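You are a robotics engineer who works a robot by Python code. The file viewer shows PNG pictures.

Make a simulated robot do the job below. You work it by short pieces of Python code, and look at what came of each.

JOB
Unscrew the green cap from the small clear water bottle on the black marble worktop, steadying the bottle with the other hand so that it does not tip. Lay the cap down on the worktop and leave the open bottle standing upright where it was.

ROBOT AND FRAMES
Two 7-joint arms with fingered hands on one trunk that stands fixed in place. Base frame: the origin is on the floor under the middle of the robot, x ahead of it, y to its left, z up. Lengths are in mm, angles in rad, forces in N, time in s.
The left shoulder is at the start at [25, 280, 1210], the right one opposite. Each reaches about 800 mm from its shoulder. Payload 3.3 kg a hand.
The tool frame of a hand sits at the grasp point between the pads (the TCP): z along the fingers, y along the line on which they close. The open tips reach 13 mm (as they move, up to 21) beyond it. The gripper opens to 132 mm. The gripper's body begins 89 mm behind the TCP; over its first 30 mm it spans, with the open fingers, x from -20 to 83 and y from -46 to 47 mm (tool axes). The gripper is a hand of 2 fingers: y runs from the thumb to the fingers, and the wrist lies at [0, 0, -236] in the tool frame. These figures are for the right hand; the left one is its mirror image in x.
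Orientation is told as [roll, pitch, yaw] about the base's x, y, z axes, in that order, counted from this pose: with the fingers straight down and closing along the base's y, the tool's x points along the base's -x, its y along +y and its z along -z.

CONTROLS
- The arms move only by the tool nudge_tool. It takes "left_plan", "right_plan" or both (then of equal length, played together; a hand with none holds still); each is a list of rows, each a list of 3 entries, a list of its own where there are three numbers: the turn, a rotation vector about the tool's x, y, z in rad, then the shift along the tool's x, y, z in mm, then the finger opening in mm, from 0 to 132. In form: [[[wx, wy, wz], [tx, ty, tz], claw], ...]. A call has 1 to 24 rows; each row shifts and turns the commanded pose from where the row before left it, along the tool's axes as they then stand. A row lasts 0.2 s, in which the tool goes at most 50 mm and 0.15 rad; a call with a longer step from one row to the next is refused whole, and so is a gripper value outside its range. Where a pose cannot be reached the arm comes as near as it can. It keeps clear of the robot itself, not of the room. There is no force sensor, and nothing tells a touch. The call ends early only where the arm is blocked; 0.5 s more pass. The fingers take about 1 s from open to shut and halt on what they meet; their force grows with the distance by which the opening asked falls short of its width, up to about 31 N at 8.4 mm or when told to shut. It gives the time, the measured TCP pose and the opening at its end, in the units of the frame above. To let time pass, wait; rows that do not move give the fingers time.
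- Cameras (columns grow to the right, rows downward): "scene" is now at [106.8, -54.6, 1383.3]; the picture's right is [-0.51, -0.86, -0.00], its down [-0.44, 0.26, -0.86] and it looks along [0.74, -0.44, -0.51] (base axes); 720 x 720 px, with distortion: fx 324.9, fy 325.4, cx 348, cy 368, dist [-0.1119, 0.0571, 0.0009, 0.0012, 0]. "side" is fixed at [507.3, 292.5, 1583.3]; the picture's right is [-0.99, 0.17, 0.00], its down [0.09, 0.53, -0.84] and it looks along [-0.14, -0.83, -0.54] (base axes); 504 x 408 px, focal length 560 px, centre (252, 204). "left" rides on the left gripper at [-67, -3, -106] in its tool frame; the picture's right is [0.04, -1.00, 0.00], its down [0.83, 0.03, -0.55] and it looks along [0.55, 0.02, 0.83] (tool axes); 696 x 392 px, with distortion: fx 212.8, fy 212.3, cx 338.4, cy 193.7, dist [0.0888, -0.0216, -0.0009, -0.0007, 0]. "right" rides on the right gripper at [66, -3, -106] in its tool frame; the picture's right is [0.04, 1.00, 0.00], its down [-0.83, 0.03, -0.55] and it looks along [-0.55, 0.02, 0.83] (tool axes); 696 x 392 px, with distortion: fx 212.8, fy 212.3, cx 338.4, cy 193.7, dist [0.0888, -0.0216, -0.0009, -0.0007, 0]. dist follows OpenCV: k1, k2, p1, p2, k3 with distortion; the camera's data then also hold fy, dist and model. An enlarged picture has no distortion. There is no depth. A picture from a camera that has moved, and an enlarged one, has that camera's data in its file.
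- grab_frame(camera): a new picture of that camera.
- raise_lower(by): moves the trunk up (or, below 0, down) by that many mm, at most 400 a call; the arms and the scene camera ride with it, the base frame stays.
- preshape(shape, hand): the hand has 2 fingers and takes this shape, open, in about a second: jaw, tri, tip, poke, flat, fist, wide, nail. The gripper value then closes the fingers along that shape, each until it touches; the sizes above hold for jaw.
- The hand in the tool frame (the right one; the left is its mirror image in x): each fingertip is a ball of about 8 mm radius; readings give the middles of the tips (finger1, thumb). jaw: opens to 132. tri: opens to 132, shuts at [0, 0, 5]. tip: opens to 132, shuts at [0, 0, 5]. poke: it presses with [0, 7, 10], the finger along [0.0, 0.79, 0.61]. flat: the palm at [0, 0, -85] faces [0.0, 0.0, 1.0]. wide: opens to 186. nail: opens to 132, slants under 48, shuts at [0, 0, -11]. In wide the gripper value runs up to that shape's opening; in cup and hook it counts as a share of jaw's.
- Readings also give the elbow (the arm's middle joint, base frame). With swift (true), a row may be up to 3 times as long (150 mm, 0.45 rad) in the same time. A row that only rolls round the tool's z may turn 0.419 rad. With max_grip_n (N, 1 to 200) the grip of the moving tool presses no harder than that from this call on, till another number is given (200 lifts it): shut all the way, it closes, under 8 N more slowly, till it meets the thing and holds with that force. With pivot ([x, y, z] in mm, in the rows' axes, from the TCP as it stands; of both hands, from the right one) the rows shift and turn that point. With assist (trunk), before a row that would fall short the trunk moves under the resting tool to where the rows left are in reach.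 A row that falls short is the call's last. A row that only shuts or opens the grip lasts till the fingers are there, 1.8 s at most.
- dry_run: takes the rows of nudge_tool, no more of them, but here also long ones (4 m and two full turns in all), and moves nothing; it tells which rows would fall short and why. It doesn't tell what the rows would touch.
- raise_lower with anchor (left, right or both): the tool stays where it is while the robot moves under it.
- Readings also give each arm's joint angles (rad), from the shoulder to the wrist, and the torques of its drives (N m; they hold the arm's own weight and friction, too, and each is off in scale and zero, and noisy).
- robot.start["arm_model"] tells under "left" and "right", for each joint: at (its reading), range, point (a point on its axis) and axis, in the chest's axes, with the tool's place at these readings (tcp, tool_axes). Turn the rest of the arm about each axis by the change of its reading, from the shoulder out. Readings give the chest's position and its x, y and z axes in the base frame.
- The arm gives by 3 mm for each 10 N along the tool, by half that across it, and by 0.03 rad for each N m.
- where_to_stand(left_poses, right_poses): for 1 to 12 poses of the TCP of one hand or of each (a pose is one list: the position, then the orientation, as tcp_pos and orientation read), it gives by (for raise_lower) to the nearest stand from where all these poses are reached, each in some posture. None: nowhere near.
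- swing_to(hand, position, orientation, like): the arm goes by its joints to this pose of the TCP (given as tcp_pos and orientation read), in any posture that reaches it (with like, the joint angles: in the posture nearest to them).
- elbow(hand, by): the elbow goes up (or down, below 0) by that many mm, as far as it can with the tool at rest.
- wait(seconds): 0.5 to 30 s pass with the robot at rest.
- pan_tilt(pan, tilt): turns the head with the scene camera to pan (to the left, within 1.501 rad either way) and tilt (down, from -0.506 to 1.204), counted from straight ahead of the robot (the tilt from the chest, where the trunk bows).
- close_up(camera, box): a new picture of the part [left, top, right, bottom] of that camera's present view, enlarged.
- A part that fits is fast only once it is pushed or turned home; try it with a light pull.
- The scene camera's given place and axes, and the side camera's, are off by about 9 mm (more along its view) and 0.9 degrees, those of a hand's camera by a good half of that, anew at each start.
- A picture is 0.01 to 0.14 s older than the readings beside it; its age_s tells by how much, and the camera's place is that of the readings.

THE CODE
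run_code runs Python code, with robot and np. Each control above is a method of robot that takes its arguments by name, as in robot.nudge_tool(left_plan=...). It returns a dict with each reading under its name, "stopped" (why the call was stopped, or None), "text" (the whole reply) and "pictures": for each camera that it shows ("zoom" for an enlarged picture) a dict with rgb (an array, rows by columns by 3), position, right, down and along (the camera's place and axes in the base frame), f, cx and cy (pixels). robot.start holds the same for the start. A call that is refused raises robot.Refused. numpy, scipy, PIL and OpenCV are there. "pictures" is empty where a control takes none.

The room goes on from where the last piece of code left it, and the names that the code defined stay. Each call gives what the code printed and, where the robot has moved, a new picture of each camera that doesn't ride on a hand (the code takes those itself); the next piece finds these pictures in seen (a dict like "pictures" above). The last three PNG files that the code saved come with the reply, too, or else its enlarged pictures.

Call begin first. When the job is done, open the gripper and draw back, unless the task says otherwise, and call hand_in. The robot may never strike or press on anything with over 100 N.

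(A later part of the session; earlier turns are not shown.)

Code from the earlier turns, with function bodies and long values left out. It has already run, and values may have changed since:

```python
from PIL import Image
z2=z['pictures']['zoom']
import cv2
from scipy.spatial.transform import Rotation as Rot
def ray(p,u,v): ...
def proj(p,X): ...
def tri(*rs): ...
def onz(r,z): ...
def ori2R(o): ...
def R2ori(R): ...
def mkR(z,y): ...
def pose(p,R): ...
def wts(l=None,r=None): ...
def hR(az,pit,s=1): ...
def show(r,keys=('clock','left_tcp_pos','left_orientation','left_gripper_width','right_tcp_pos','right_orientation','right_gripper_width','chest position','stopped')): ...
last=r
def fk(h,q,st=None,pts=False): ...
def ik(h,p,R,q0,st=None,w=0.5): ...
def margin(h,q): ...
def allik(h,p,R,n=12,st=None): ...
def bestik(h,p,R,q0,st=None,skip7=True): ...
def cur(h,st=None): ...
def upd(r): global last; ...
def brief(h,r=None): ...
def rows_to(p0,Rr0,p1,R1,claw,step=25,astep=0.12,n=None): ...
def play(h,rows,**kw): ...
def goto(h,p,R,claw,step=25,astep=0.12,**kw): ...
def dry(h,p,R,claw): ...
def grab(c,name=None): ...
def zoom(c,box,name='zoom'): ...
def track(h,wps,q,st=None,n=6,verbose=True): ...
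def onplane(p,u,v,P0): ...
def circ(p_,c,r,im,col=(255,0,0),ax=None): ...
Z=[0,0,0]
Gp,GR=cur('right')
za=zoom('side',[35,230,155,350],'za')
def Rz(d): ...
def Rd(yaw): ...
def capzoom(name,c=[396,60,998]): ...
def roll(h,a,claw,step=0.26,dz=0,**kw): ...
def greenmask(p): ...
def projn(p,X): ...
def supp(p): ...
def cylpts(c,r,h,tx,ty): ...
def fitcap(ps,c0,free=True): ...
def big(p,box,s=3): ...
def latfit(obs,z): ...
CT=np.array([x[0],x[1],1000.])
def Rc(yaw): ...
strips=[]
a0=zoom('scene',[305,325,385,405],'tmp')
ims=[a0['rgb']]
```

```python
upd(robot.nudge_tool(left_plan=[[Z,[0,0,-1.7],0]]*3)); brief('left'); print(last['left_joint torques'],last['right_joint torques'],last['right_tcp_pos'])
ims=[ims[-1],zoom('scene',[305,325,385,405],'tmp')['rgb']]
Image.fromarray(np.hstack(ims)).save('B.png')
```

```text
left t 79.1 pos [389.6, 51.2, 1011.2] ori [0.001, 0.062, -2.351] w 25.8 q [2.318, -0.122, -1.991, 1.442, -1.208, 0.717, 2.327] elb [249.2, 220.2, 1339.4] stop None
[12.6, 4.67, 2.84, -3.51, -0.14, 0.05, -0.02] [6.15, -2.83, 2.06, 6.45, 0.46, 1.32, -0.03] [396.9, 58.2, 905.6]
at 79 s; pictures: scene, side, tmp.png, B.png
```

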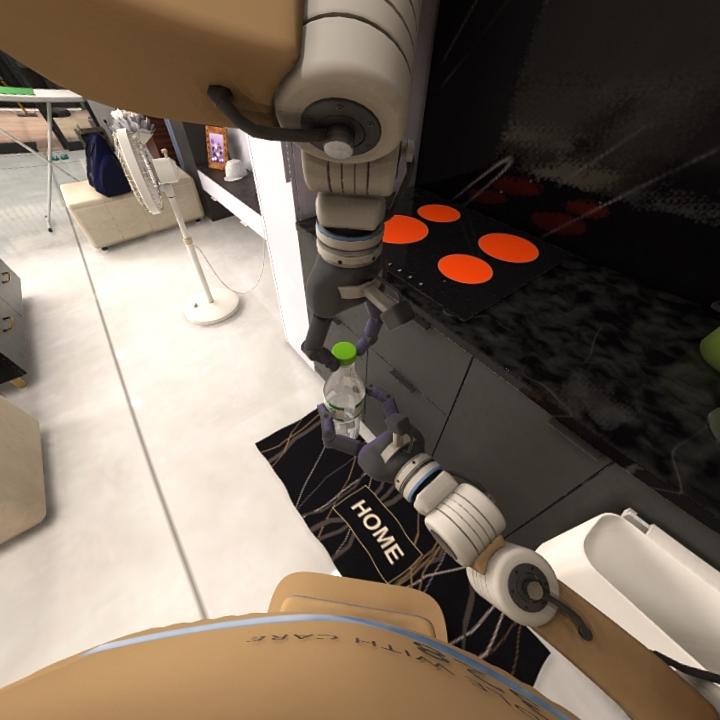

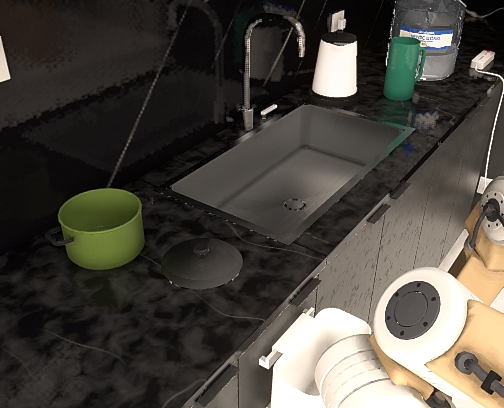

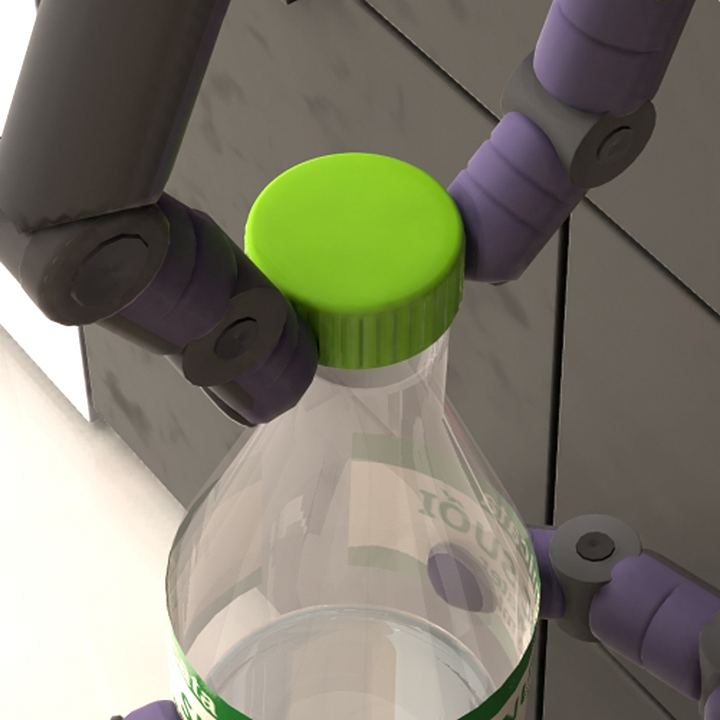

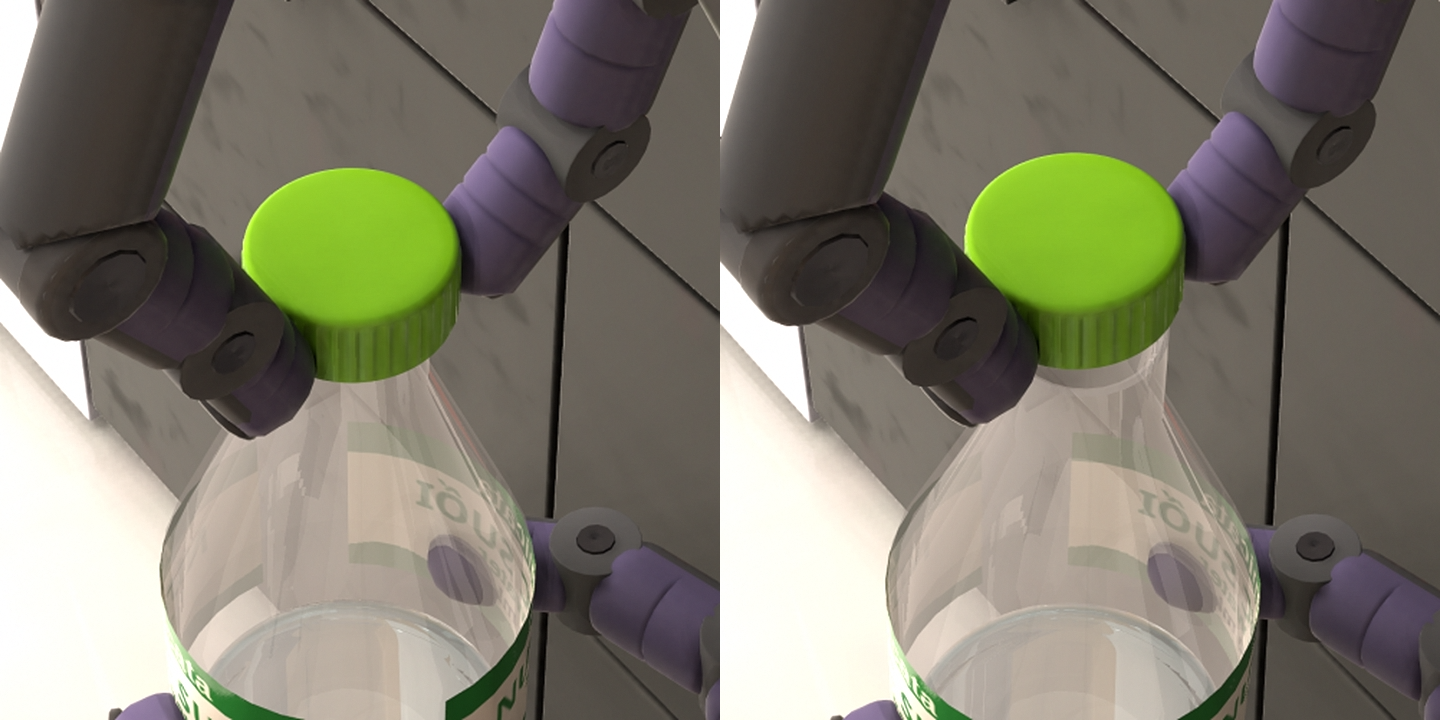

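```python
upd(robot.nudge_tool(left_plan=[[Z,[0,0,-4],0]]*4+[[Z,[0,0,-10],0]]*4)); brief('left')
la=zoom('left',[275,150,391,225],'tmp')
upd(robot.nudge_tool(left_plan=[[Z,Z,0]]*2,max_grip_n=12)); brief('left'); brief('right'); print(last['left_fingertips'])
lb=zoom('left',[275,150,391,225],'tmp')
Image.fromarray(np.hstack([la['rgb'],lb['rgb']])).save('A.png')
zs4=zoom('scene',[270,290,420,440],'B'); rr3=grab('right')
```

```text
left t 81.3 pos [388.2, 48.3, 1067.5] ori [0.0, 0.061, -2.352] w 25.8 q [2.468, -0.173, -2.046, 1.328, -1.23, 0.92, 2.232] elb [221.4, 203.5, 1362.4] stop None
left t 82.2 pos [388.2, 48.5, 1067.4] ori [-0.001, 0.061, -2.351] w 25.7 q [2.466, -0.173, -2.046, 1.33, -1.23, 0.918, 2.232] elb [219.1, 207.4, 1366.7] stop None
right t 82.2 pos [397.1, 58.0, 906.0] ori [0.058, 1.479, -2.305] w 49.4 q [0.185, 0.251, -1.019, 1.991, 0.225, -0.424, 1.754] elb [87.9, -328.4, 873.6] stop None
[[0.2, 22.4, 4.8], [0.2, -18.9, 4.7]]
at 82 s; pictures: scene, side, A.png, B.png, right.png
```

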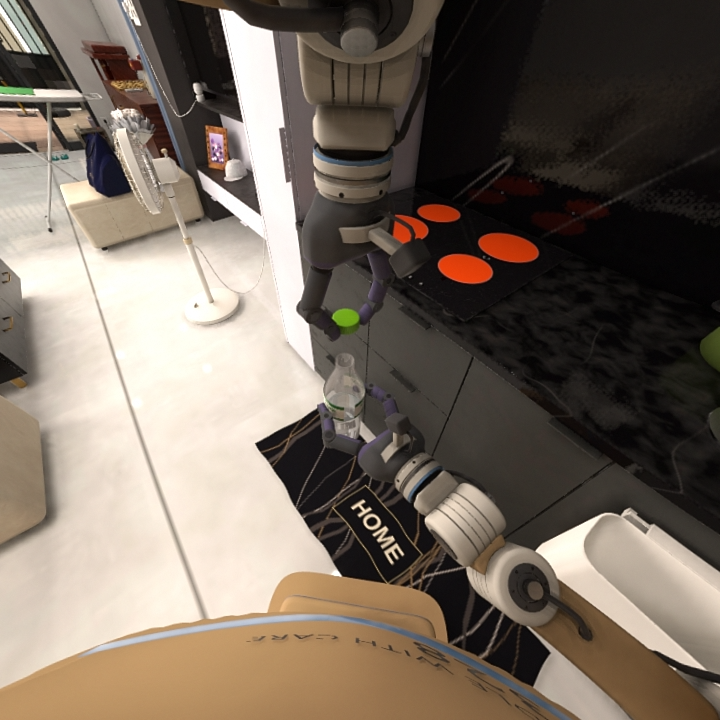

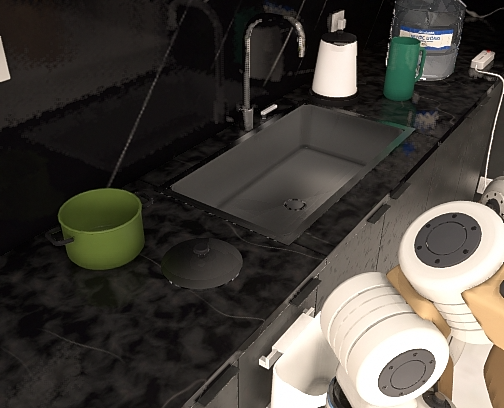

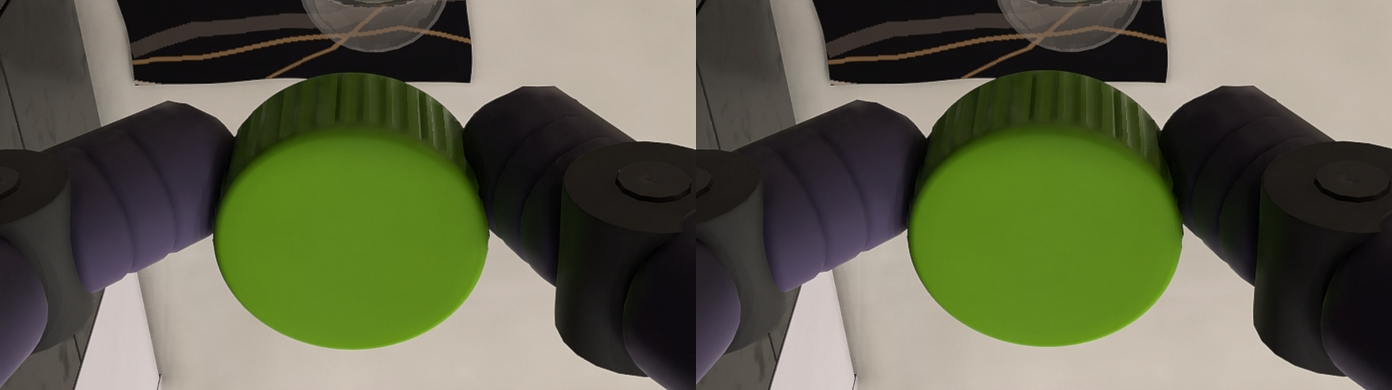

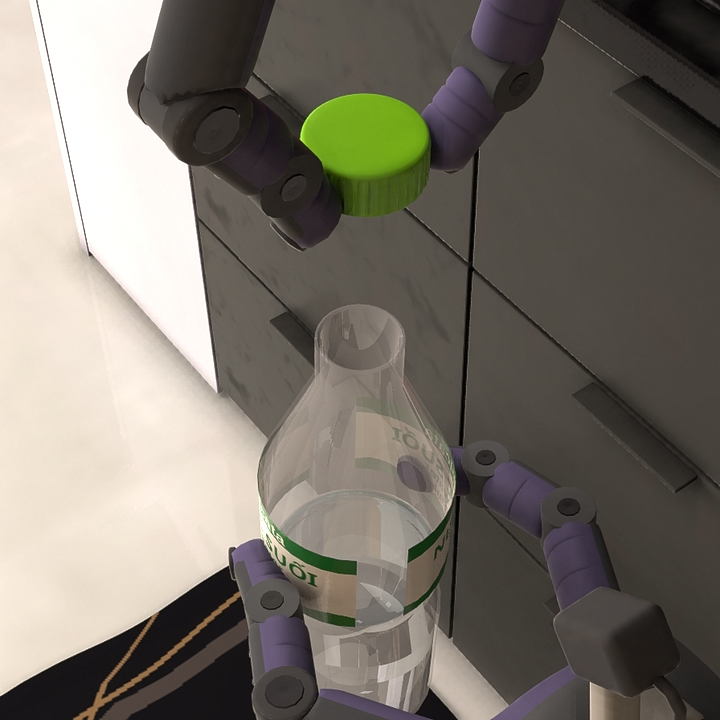

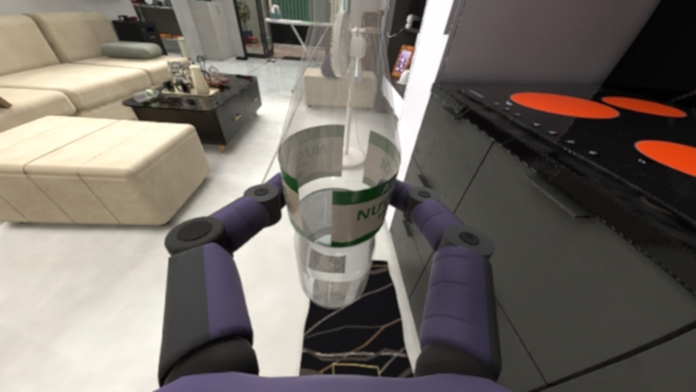

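```python
def smooth_rows(wps,claw,step=14,astep=0.045):
    # wps: list of (p,R); eased start and end
    segs=[]
    for (pa,Ra),(pb,Rb) in zip(wps[:-1],wps[1:]):
        rv=Rot.from_matrix(Ra.T@Rb).as_rotvec()
        segs.append((np.array(pa,float),Ra,np.array(pb,float),rv,max(np.linalg.norm(np.array(pb)-pa)/step,np.linalg.norm(rv)/astep,1e-6)))
    T=sum(s[4] for s in segs); n=int(np.ceil(T))+2
    w=np.ones(n); w[0]=w[-1]=0.35
    if n>4: w[1]=w[-2]=0.7
    ts=np.r_[0,np.cumsum(w)]/w.sum()*T
    def at(t):
        for pa,Ra,pb,rv,d in segs:
            if t<=d+1e-9: s=t/d; return pa+(pb-pa)*s,Ra@Rot.from_rotvec(rv*s).as_matrix()
            t-=d
        return pb,Ra@Rot.from_rotvec(rv).as_matrix()
    P=[at(t) for t in ts]
    return [[Rot.from_matrix(Ra.T@Rb).as_rotvec().tolist(),(Ra.T@(pb-pa)).tolist(),float(claw)] for (pa,Ra),(pb,Rb) in zip(P[:-1],P[1:])]
def sgo(h,p,R,claw,step=14,astep=0.045,**kw):
    R=cur(h)[1] if R is None else R
    r=play(h,smooth_rows([cur(h),(np.array(p,float),R)],claw,step,astep),**kw); brief(h); return r
sgo('right',[480,-170,948],Rz(42)@GR,0,max_grip_n=200)
sgo('right',[550,-400,955],Rz(5)@GR,0)
upd(robot.pan_tilt(pan=-0.539,tilt=0.538))
sgo('right',Gp+[0,0,20],GR,0,step=12)
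print(Gp,last['left_gripper_width'])
zc=zoom('side',[35,230,155,350],'tmp')
Image.fromarray(np.hstack([z2['rgb'],za['rgb'],zc['rgb']])).save('A.png'); rr4=grab('right')
```

```text
right t 87.2 pos [480.0, -167.7, 945.7] ori [-0.075, 1.474, -2.998] w 49.4 q [0.072, 0.407, -0.723, 2.225, 0.583, -0.606, 1.637] elb [61.0, -379.3, 886.8] stop None
right t 91.5 pos [549.5, -400.9, 955.8] ori [-0.036, 1.473, 2.667] w 49.4 q [0.241, 0.316, -0.424, 1.937, 0.935, -0.646, 1.475] elb [111.7, -359.7, 890.6] stop None
right t 96.3 pos [659.2, -486.6, 940.8] ori [-0.028, 1.475, 2.597] w 49.3 q [0.564, 0.328, -0.291, 1.297, 0.585, -0.482, 1.829] elb [191.3, -365.7, 931.8] stop None
[ 658.3 -486.8  921.5] 25.1
at 96 s; pictures: scene, side, tmp.png, A.png, right.png
```

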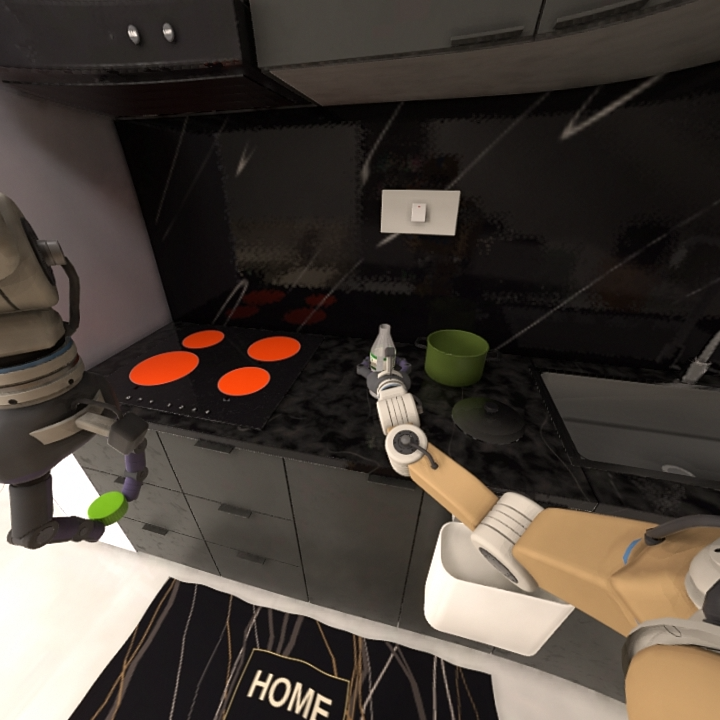

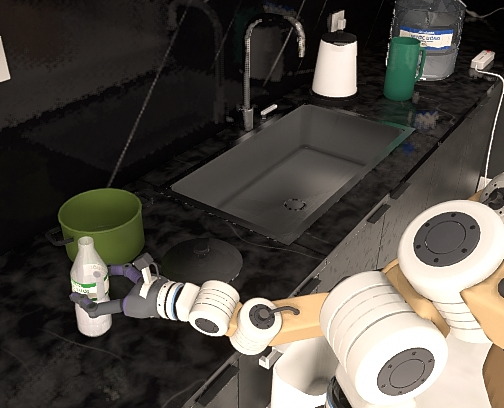

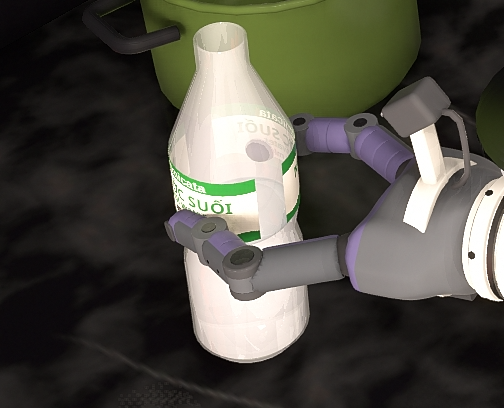

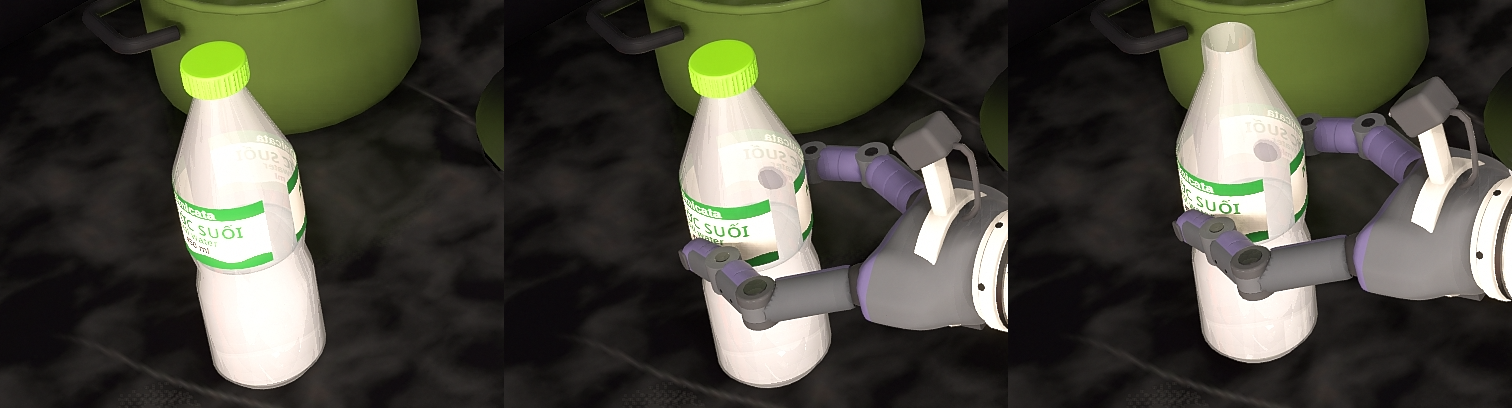

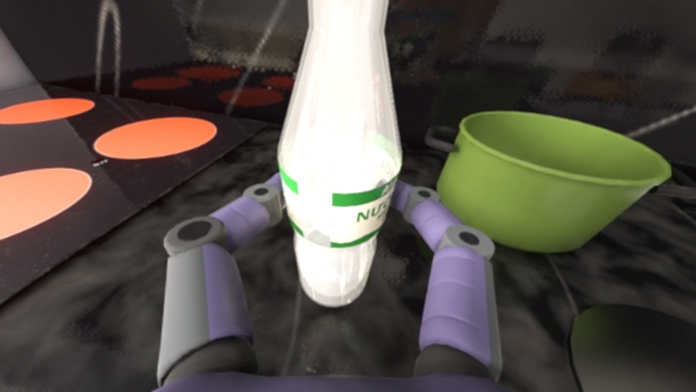

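```python
GR2=GR@Rot.from_rotvec([0,-0.065,0]).as_matrix()
goto('right',Gp+[0,0,8],GR2,0,step=4,astep=0.02); print(last['right_joint torques'])
zc1=zoom('side',[35,230,155,350],'tmp')
goto('right',Gp+[0,0,2],GR2,0,step=2); print(last['right_joint torques'])
zc2=zoom('side',[35,230,155,350],'tmp')
goto('right',Gp+[0,0,-1.5],GR2,0,step=1.5); print(last['right_joint torques'])
zc3=zoom('side',[35,230,155,350],'tmp')
Image.fromarray(np.hstack([z['rgb'][:,130:400] for z in (z2,zc1,zc2,zc3)])).save('A.png'); print(last['left_gripper_width'])
lc=zoom('left',[275,150,391,225],'lc')
```

```text
right t 97.5 pos [658.9, -485.8, 929.9] ori [0.024, 1.419, 2.642] w 49.3 q [0.567, 0.321, -0.279, 1.297, 0.572, -0.539, 1.815] elb [191.3, -362.0, 931.3] stop None
[13.62, 3.44, 2.18, 5.66, 0.51, 1.29, 0.02]
right t 98.7 pos [656.8, -487.9, 922.2] ori [-0.041, 1.409, 2.577] w 49.3 q [0.567, 0.337, -0.3, 1.286, 0.567, -0.545, 1.857] elb [192.7, -370.1, 932.4] stop None
[13.25, 4.11, 2.35, 5.63, 0.56, 1.25, -0.01]
right t 99.5 pos [660.0, -486.2, 921.0] ori [-0.008, 1.414, 2.614] w 49.3 q [0.569, 0.337, -0.302, 1.274, 0.562, -0.531, 1.861] elb [192.3, -367.3, 933.4] stop None
[13.25, 3.07, 2.09, 4.92, 0.4, 1.02, 0.06]
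25.1
at 99 s; pictures: scene, side, tmp.png, A.png, lc.png
```

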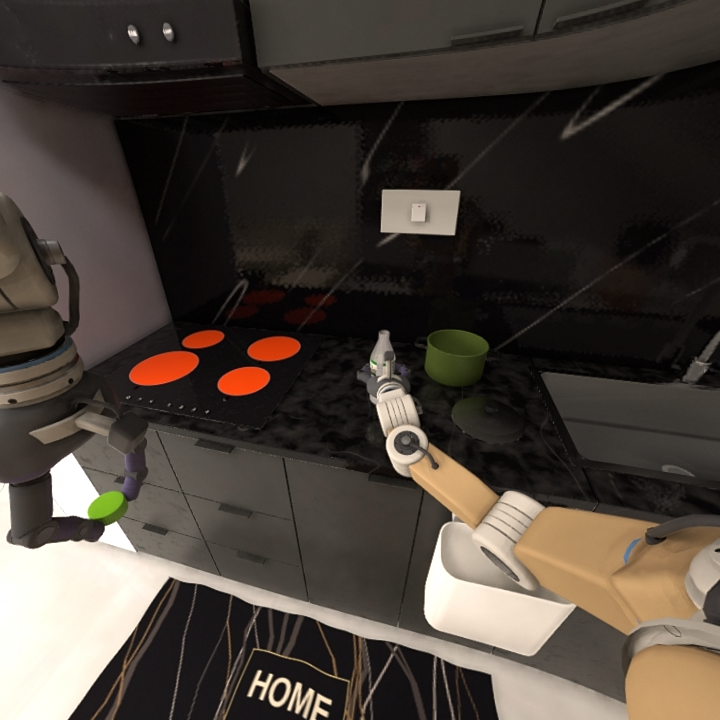

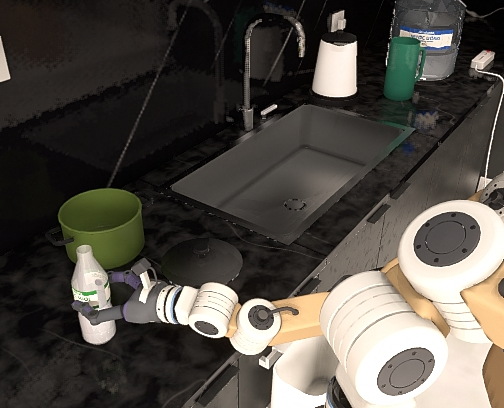

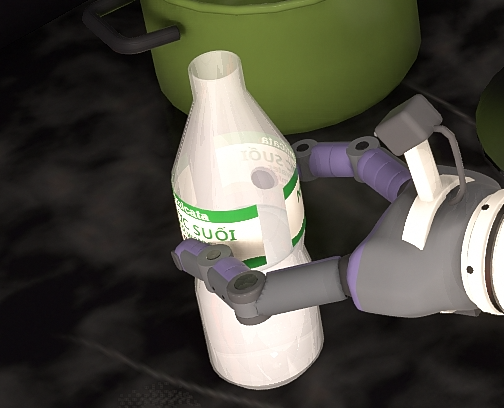

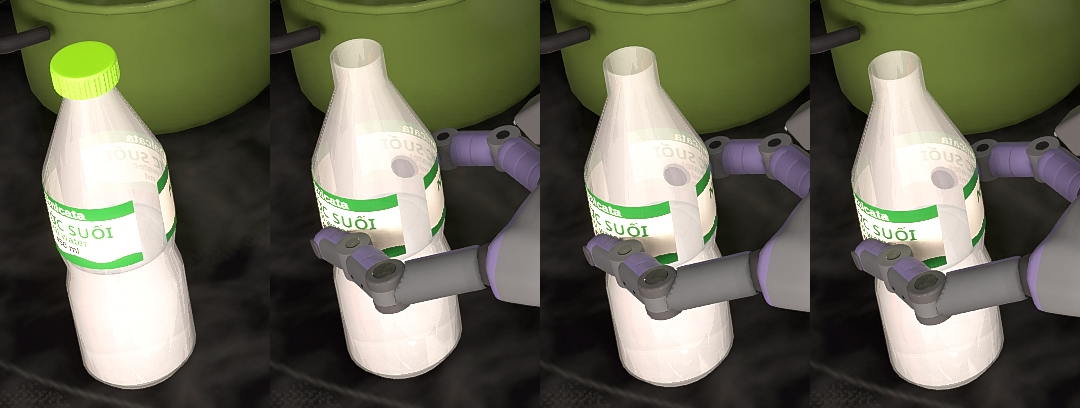

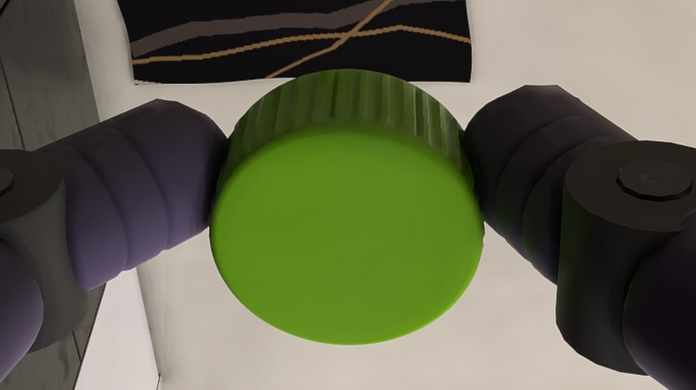

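```python
upd(robot.nudge_tool(right_plan=[[Z,Z,w] for w in (46,50,54,60,70,85,110)])); brief('right')
zc4=zoom('side',[35,230,155,350],'tmp')
p,R=cur('right')
sgo('right',p-120*R[:,2]+[0,0,10],R,110,step=15)
zc5=zoom('side',[35,230,155,350],'tmp')
Image.fromarray(np.hstack([z['rgb'][:,130:400] for z in (z2,zc4,zc5)])).save('A.png'); print(last['left_gripper_width'])
rr5=grab('right')
```

```text
right t 102.6 pos [659.5, -485.9, 920.8] ori [-0.014, 1.413, 2.611] w 107.3 q [0.567, 0.337, -0.302, 1.276, 0.562, -0.532, 1.861] elb [192.3, -367.3, 933.4] stop None
right t 105.2 pos [556.5, -427.8, 950.7] ori [-0.008, 1.411, 2.616] w 107.3 q [0.309, 0.314, -0.407, 1.874, 1.002, -0.726, 1.44] elb [129.5, -363.9, 896.9] stop None
25.1
at 105 s; pictures: scene, side, tmp.png, A.png, right.png
```

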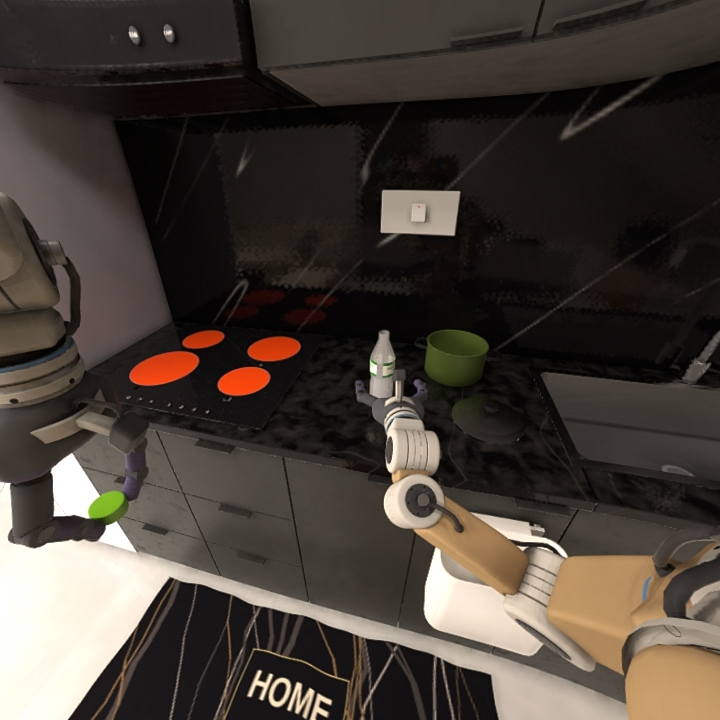

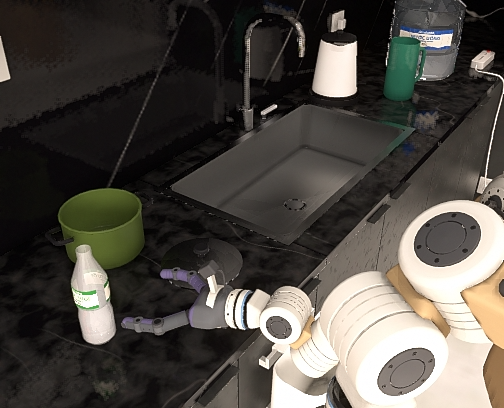

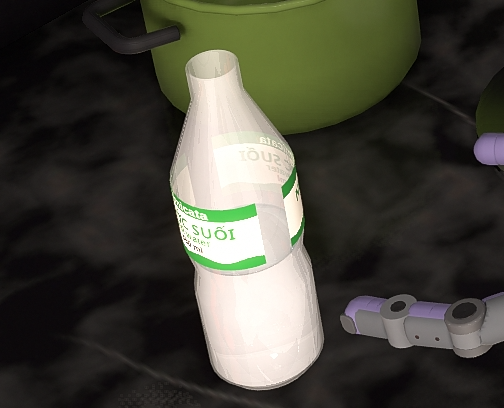

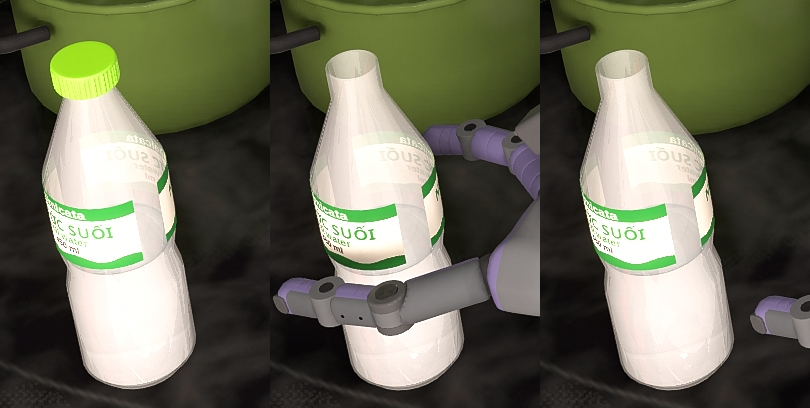

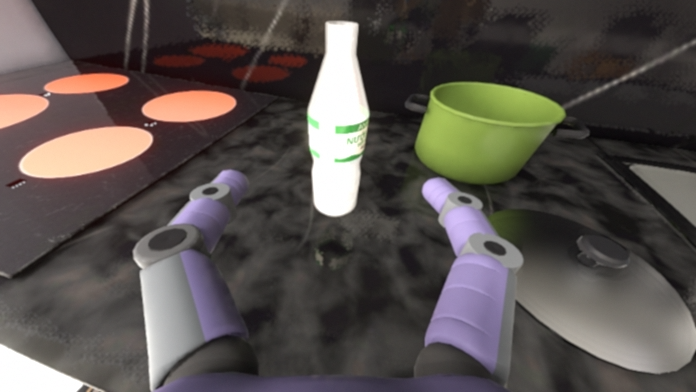

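```python
sgo('left',[392,62,965],Rd(np.radians(135)),0,step=20,astep=0.12)
upd(robot.pan_tilt(pan=0.15,tilt=0.85))
Rh=hR(45,12,-1)
pl,Rl=cur('left'); C=pl+Rl@np.array([2,1.7,4.5]); print(C)
goto('right',[470,-200,950],hR(12,10,-1),60,step=30,astep=0.1)
print(ik('right',C-85*Rh[:,2],Rh,np.array(last['right_joint angles'])), ik('right',C-5*Rh[:,2],Rh,np.array(last['right_joint angles'])))
dry('right',C-75*Rh[:,2]+[0,0,-15],Rh,56)
```

```text
left t 108.9 pos [393.2, 61.9, 965.7] ori [-0.003, 0.001, 2.361] w 24.8 q [2.349, -0.105, -2.241, 1.587, -0.796, 0.721, 0.946] elb [253.4, 227.9, 1343.5] stop None
[393.306  59.474 960.705]
right t 112.6 pos [469.8, -198.7, 948.9] ori [0.001, 1.4, -2.937] w 59.3 q [0.061, 0.518, -0.675, 2.332, 0.564, -0.75, 1.703] elb [53.0, -407.4, 898.4] stop None
(array([ 0.032,  0.311, -0.817,  2.513,  0.019, -0.924,  1.771]), np.float64(1.0815007412247404)) (array([ 0.298,  0.22 , -0.976,  2.215,  0.13 , -0.861,  1.839]), np.float64(0.0017741081569915944))
right hand would fall short: row 4, 5 (row 4: the arm would meet the robot's body; short by 30.0 mm and 0.07 rad; another posture of the arm reaches the last pose; with assist the robot looks for a place from which the rows are in reach)
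right fingertips at the last pose, as now bent (base frame): [[371.0, -17.0, 960.0], [317.0, 37.0, 959.0]]
at 113 s; pictures: scene, side
```

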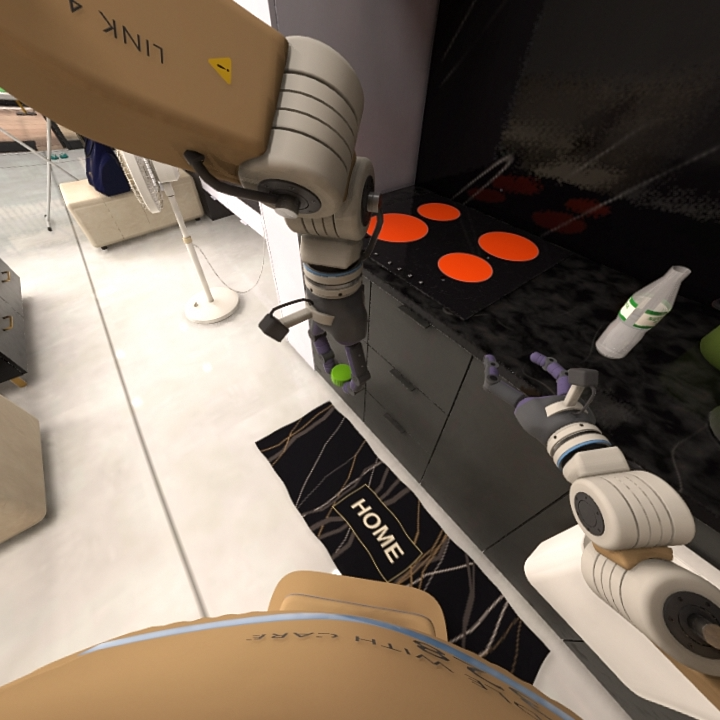

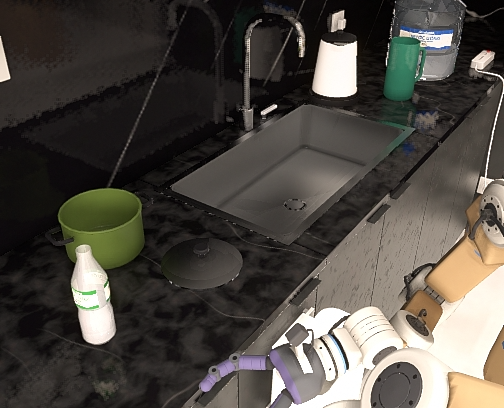

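```python
ld=zoom('left',[275,150,391,225],'ld')
for Cx,azd in [([440,100,920],55),([450,120,920],55),([460,120,900],50),([440,80,900],55)]:
    Cx=np.array(Cx,float); Rh=hR(azd,12,-1)
    a=ik('left',Cx,Rd(np.radians(azd+90)),np.array(last['left_joint angles'])); print(Cx,azd,'L',a)
    for d in (80,0):
        q,e=ik('right',Cx-d*Rh[:,2],Rh,np.array(last['right_joint angles'])); print('   R',q,round(e,1),[x.round() for x in fk('right',q,None,True)[2][3:6]])
```

```text
[440. 100. 920.] 55 L (array([ 2.189, -0.089, -2.376,  1.416, -0.786,  0.693,  0.935]), np.float64(0.0004618289179912571))
   R [ 0.438  0.458 -0.926  2.144 -0.231 -0.574  2.267] 0.0 [array([ 150., -388.,  917.]), array([ 246., -220.,  969.]), array([ 263., -153.,  986.])]
   R [ 0.476  0.18  -0.885  1.821 -0.26  -0.522  2.119] 0.0 [array([ 168., -310.,  904.]), array([ 285., -154.,  952.]), array([307., -89., 969.])]
[450. 120. 920.] 55 L (array([ 2.187, -0.055, -2.412,  1.407, -0.777,  0.701,  0.887]), np.float64(0.0005316914107860456))
   R [ 0.452  0.372 -0.918  2.075 -0.248 -0.588  2.236] 0.0 [array([ 157., -364.,  911.]), array([ 256., -200.,  968.]), array([ 273., -133.,  986.])]
   R [ 0.493  0.101 -0.875  1.734 -0.259 -0.516  2.077] 0.0 [array([ 173., -287.,  906.]), array([ 293., -134.,  952.]), array([317., -69., 969.])]
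[460. 120. 900.] 50 L (array([ 2.134, -0.083, -2.46 ,  1.349, -0.734,  0.697,  0.796]), np.float64(0.0008403690193432568))
   R [ 0.345  0.296 -0.933  2.031 -0.078 -0.613  2.034] 0.0 [array([ 131., -342.,  893.]), array([ 234., -178.,  942.]), array([ 261., -117.,  966.])]
   R [ 0.431  0.051 -0.895  1.676 -0.105 -0.509  1.946] 0.0 [array([ 156., -272.,  897.]), array([ 278., -117.,  930.]), array([311., -57., 949.])]
[440.  80. 900.] 55 L (array([ 2.131, -0.15 , -2.377,  1.357, -0.777,  0.677,  0.96 ]), np.float64(0.0006644758449376762))
   R [ 0.389  0.527 -0.918  2.126 -0.202 -0.478  2.241] 0.0 [array([ 135., -406.,  919.]), array([ 241., -240.,  954.]), array([ 263., -173.,  966.])]
   R [ 0.451  0.25  -0.894  1.816 -0.241 -0.445  2.121] 0.0 [array([ 160., -330.,  904.]), array([ 282., -174.,  937.]), array([ 307., -109.,  949.])]
at 113 s; pictures: ld.png
```

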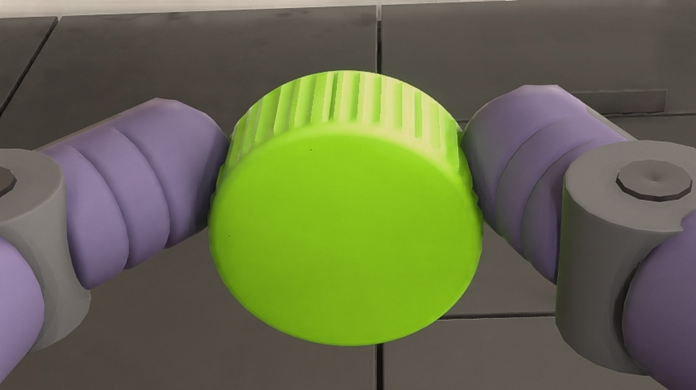

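```python
sgo('left',[450,120,925],Rd(np.radians(145)),0,step=20,astep=0.12)
Rh=hR(55,12,-1)
pl,Rl=cur('left'); C=pl+Rl@np.array([2,1.7,4.5]); print(C)
tgt=C-70*Rh[:,2]+[0,0,-8]
dry('right',tgt,Rh,56)
```

```text
left t 114.4 pos [450.0, 119.7, 924.7] ori [0.001, 0.0, 2.535] w 24.8 q [2.129, 0.009, -2.244, 1.386, -0.998, 0.627, 0.775] elb [289.4, 260.1, 1288.4] stop None
[450.672 117.159 920.202]
every row is in reach
right fingertips at the last pose, as now bent (base frame): [[445.0, 43.0, 924.0], [383.0, 86.0, 924.0]]
at 114 s; pictures: scene, side
```

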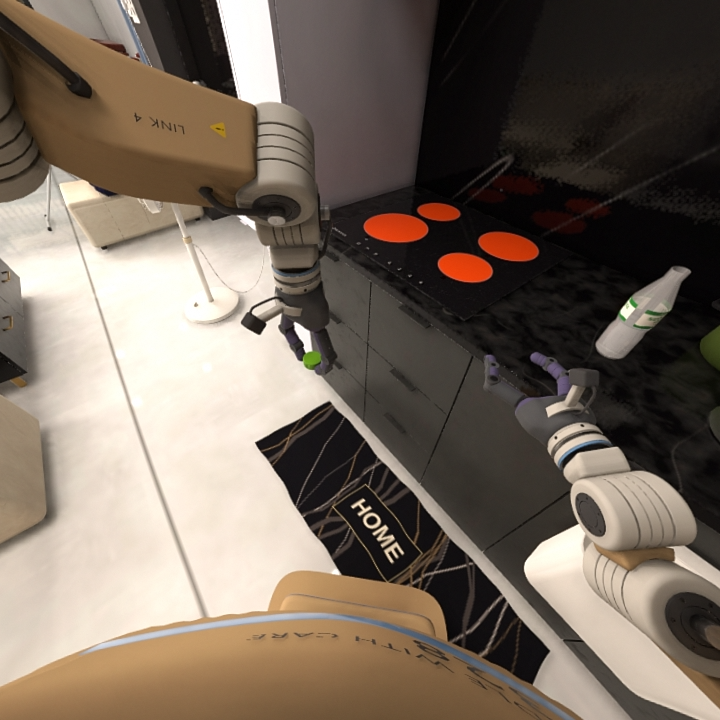

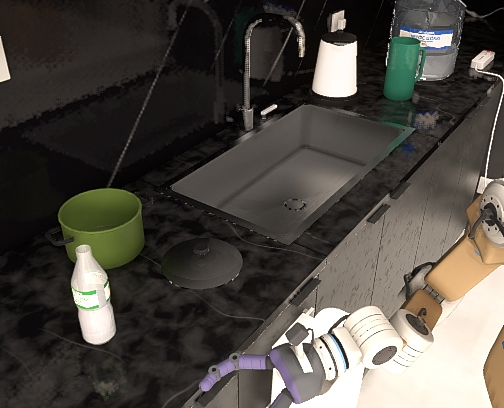

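```python
sgo('right',tgt,Rh,56,step=25,astep=0.1)
def look3():
    global hs,hr,hl
    sp=robot.grab_frame(camera='scene')['pictures']['scene']; u,v=proj(sp,C)
    hs=zoom('scene',[u-50,v-70,u+80,v+60],'hs')
    rp=robot.grab_frame(camera='right')['pictures']['right']; u,v=proj(rp,C)
    hr=zoom('right',[u-110,v-62,u+110,v+62],'hr')
    hl=zoom('left',[233,125,433,237],'hl')
look3(); print(proj(hr,C),proj(hl,C),proj(hs,C))
dry('right',C-5*Rh[:,2],Rh,56)
```

```text
right t 117.9 pos [411.6, 60.4, 923.9] ori [0.0, 1.358, -2.18] w 56.2 q [0.487, 0.379, -0.99, 2.032, -0.18, -0.559, 2.227] elb [163.8, -368.0, 916.0] stop None
[348.346 192.963] [353.709 221.447] [284.618 393.408]
every row is in reach
right fingertips at the last pose, as now bent (base frame): [[480.0, 96.0, 922.0], [420.0, 137.0, 922.0]]
at 118 s; pictures: scene, side, hs.png, hr.png, hl.png
```

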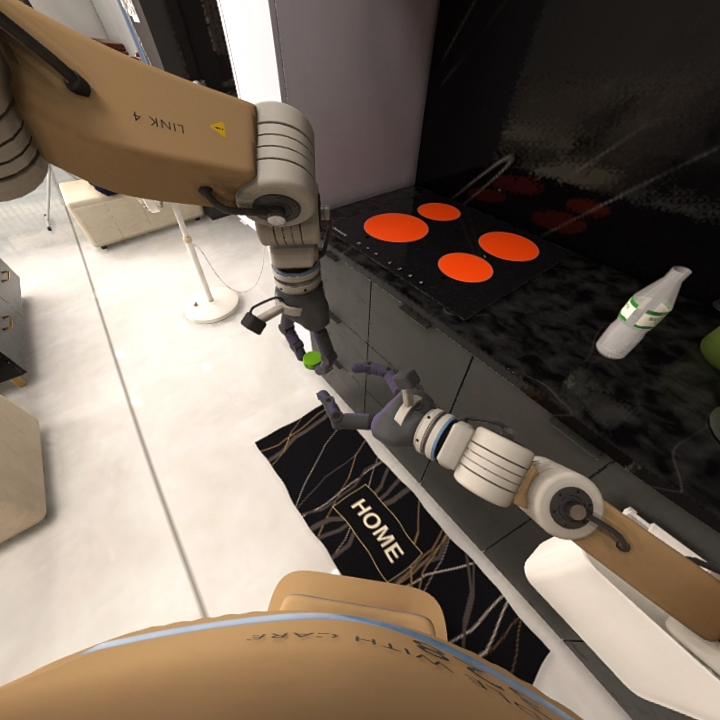

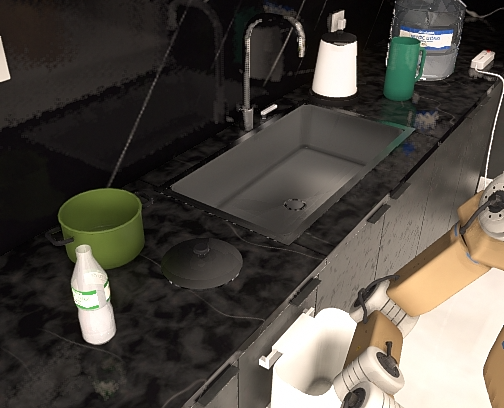

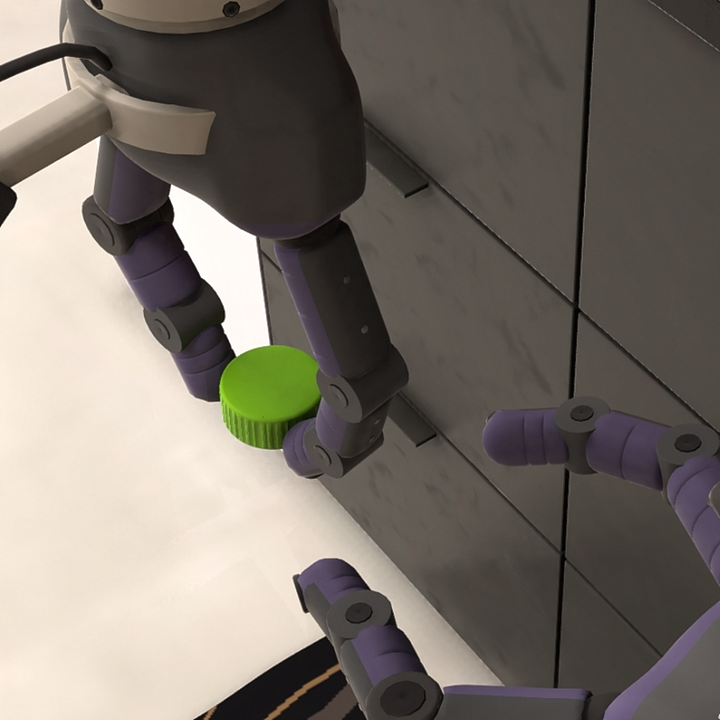

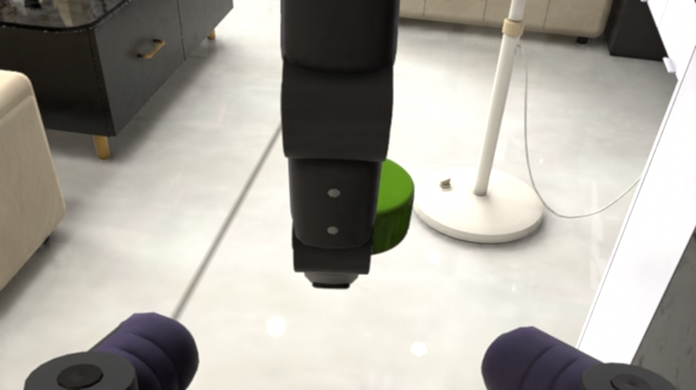

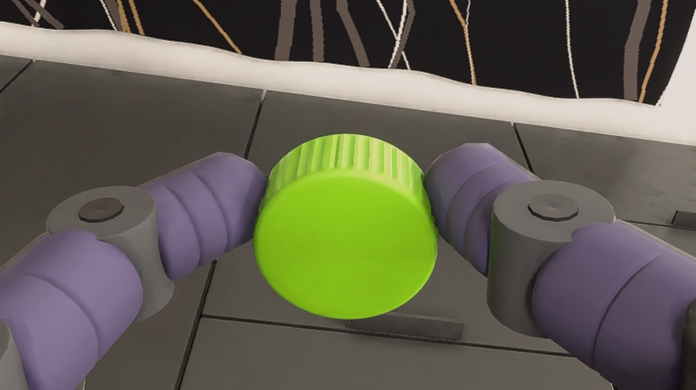

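```python
pR,RR=cur('right')
print(tri(ray(hr,356,203),ray(hl,346,226),ray(hs,272,398)),C)
C=C+2*Rh[:,1]+[0,0,-1]
goto('right',C-35*Rh[:,2]+[0,0,-3],Rh,56,step=10)
goto('right',C-5*Rh[:,2],Rh,56,step=6)
look3()
```

```text
(array([451.046, 117.256, 918.473]), [2.1, 2.3, 3.8]) [450.672 117.159 920.202]
right t 119.1 pos [432.7, 88.5, 924.7] ori [-0.001, 1.359, -2.178] w 56.2 q [0.541, 0.276, -0.997, 1.901, -0.188, -0.545, 2.213] elb [178.2, -337.2, 916.7] stop None
right t 120.3 pos [449.3, 111.6, 920.4] ori [0.026, 1.362, -2.161] w 56.2 q [0.569, 0.188, -1.009, 1.777, -0.159, -0.517, 2.168] elb [187.6, -313.0, 920.0] stop None
at 120 s; pictures: scene, side, hs.png, hr.png, hl.png
```

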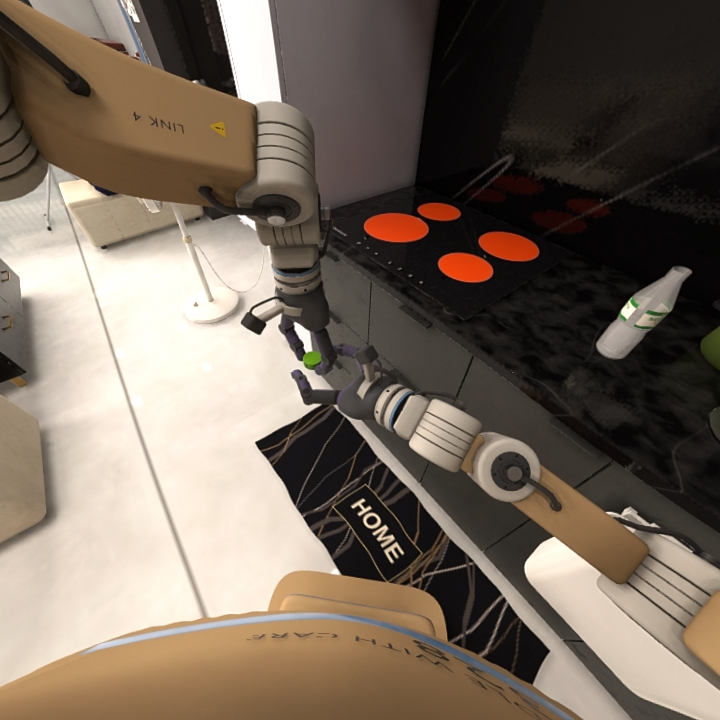

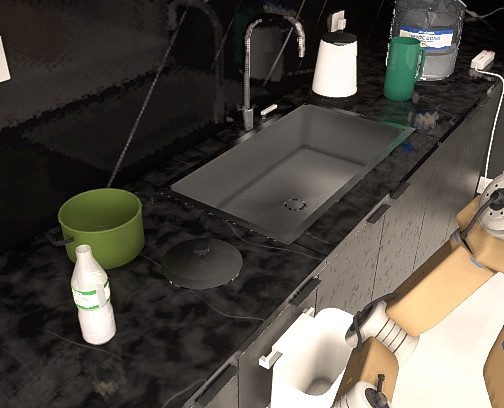

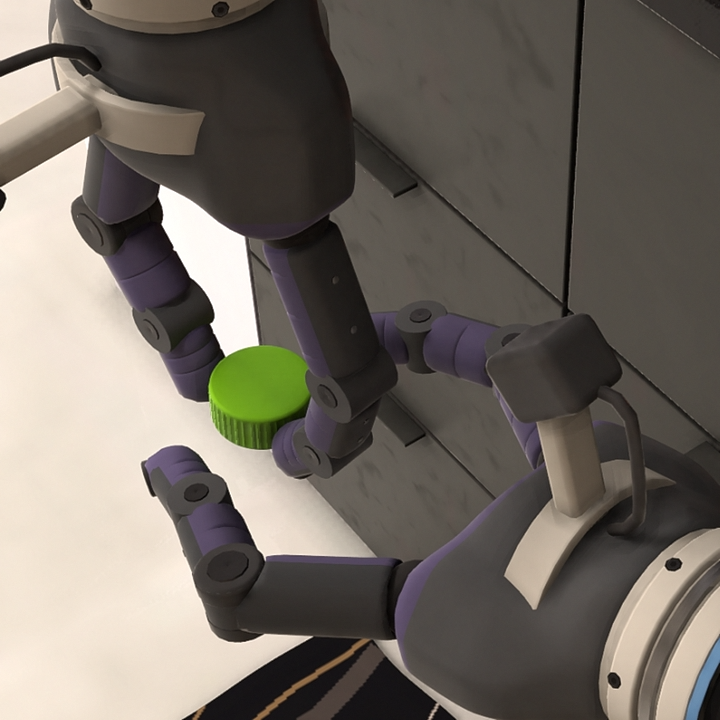

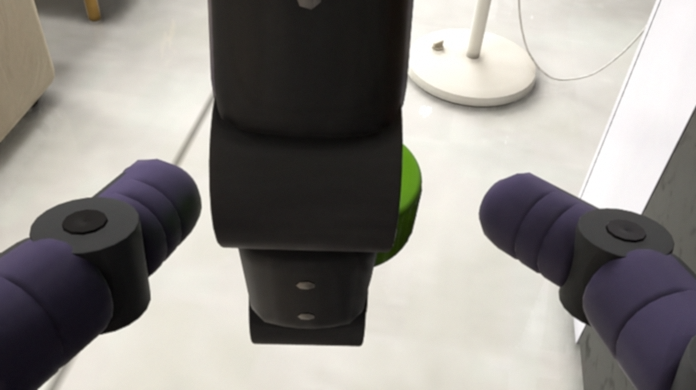

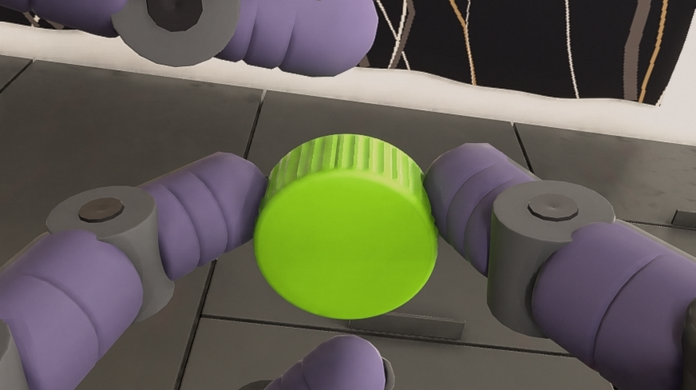

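```python
pR,RR=cur('right')
upd(robot.nudge_tool(right_plan=[[Z,(RR.T@(1.2*Rh[:,2]+[0,0,1.3])).tolist(),56],[Z,Z,38]])); brief('right')
look3(); h1=(hr,hl)
upd(robot.nudge_tool(right_plan=[[Z,Z,0]],max_grip_n=5)); brief('right')
upd(robot.nudge_tool(right_plan=[[Z,Z,0]]*2,max_grip_n=12)); brief('right'); brief('left'); print(last['right_fingertips'])
look3()
Image.fromarray(np.vstack([np.hstack([h1[0]['rgb'][:388],h1[1]['rgb'][:388]]),np.hstack([hr['rgb'][:388],hl['rgb'][:388]])])).save('A.png')
Image.fromarray(hs['rgb']).save('B.png')
```

```text
right t 121.8 pos [450.2, 112.8, 920.5] ori [0.025, 1.364, -2.164] w 37.7 q [0.572, 0.183, -1.007, 1.775, -0.161, -0.518, 2.169] elb [189.5, -310.7, 918.0] stop None
right t 122.9 pos [450.2, 112.9, 920.5] ori [0.025, 1.364, -2.164] w 27.6 q [0.572, 0.183, -1.007, 1.775, -0.161, -0.518, 2.169] elb [189.5, -310.7, 918.0] stop None
right t 123.4 pos [450.2, 113.0, 920.5] ori [0.025, 1.364, -2.164] w 27.6 q [0.572, 0.183, -1.007, 1.775, -0.161, -0.52, 2.169] elb [189.5, -310.7, 918.0] stop None
left t 123.4 pos [450.2, 120.5, 925.5] ori [0.001, 0.001, 2.535] w 24.7 q [2.131, 0.009, -2.244, 1.389, -0.998, 0.625, 0.777] elb [287.6, 260.6, 1290.0] stop None
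[[0.7, 20.3, 4.8], [-0.6, -21.2, 3.7]]
at 123 s; pictures: scene, side, hl.png, A.png, B.png
```

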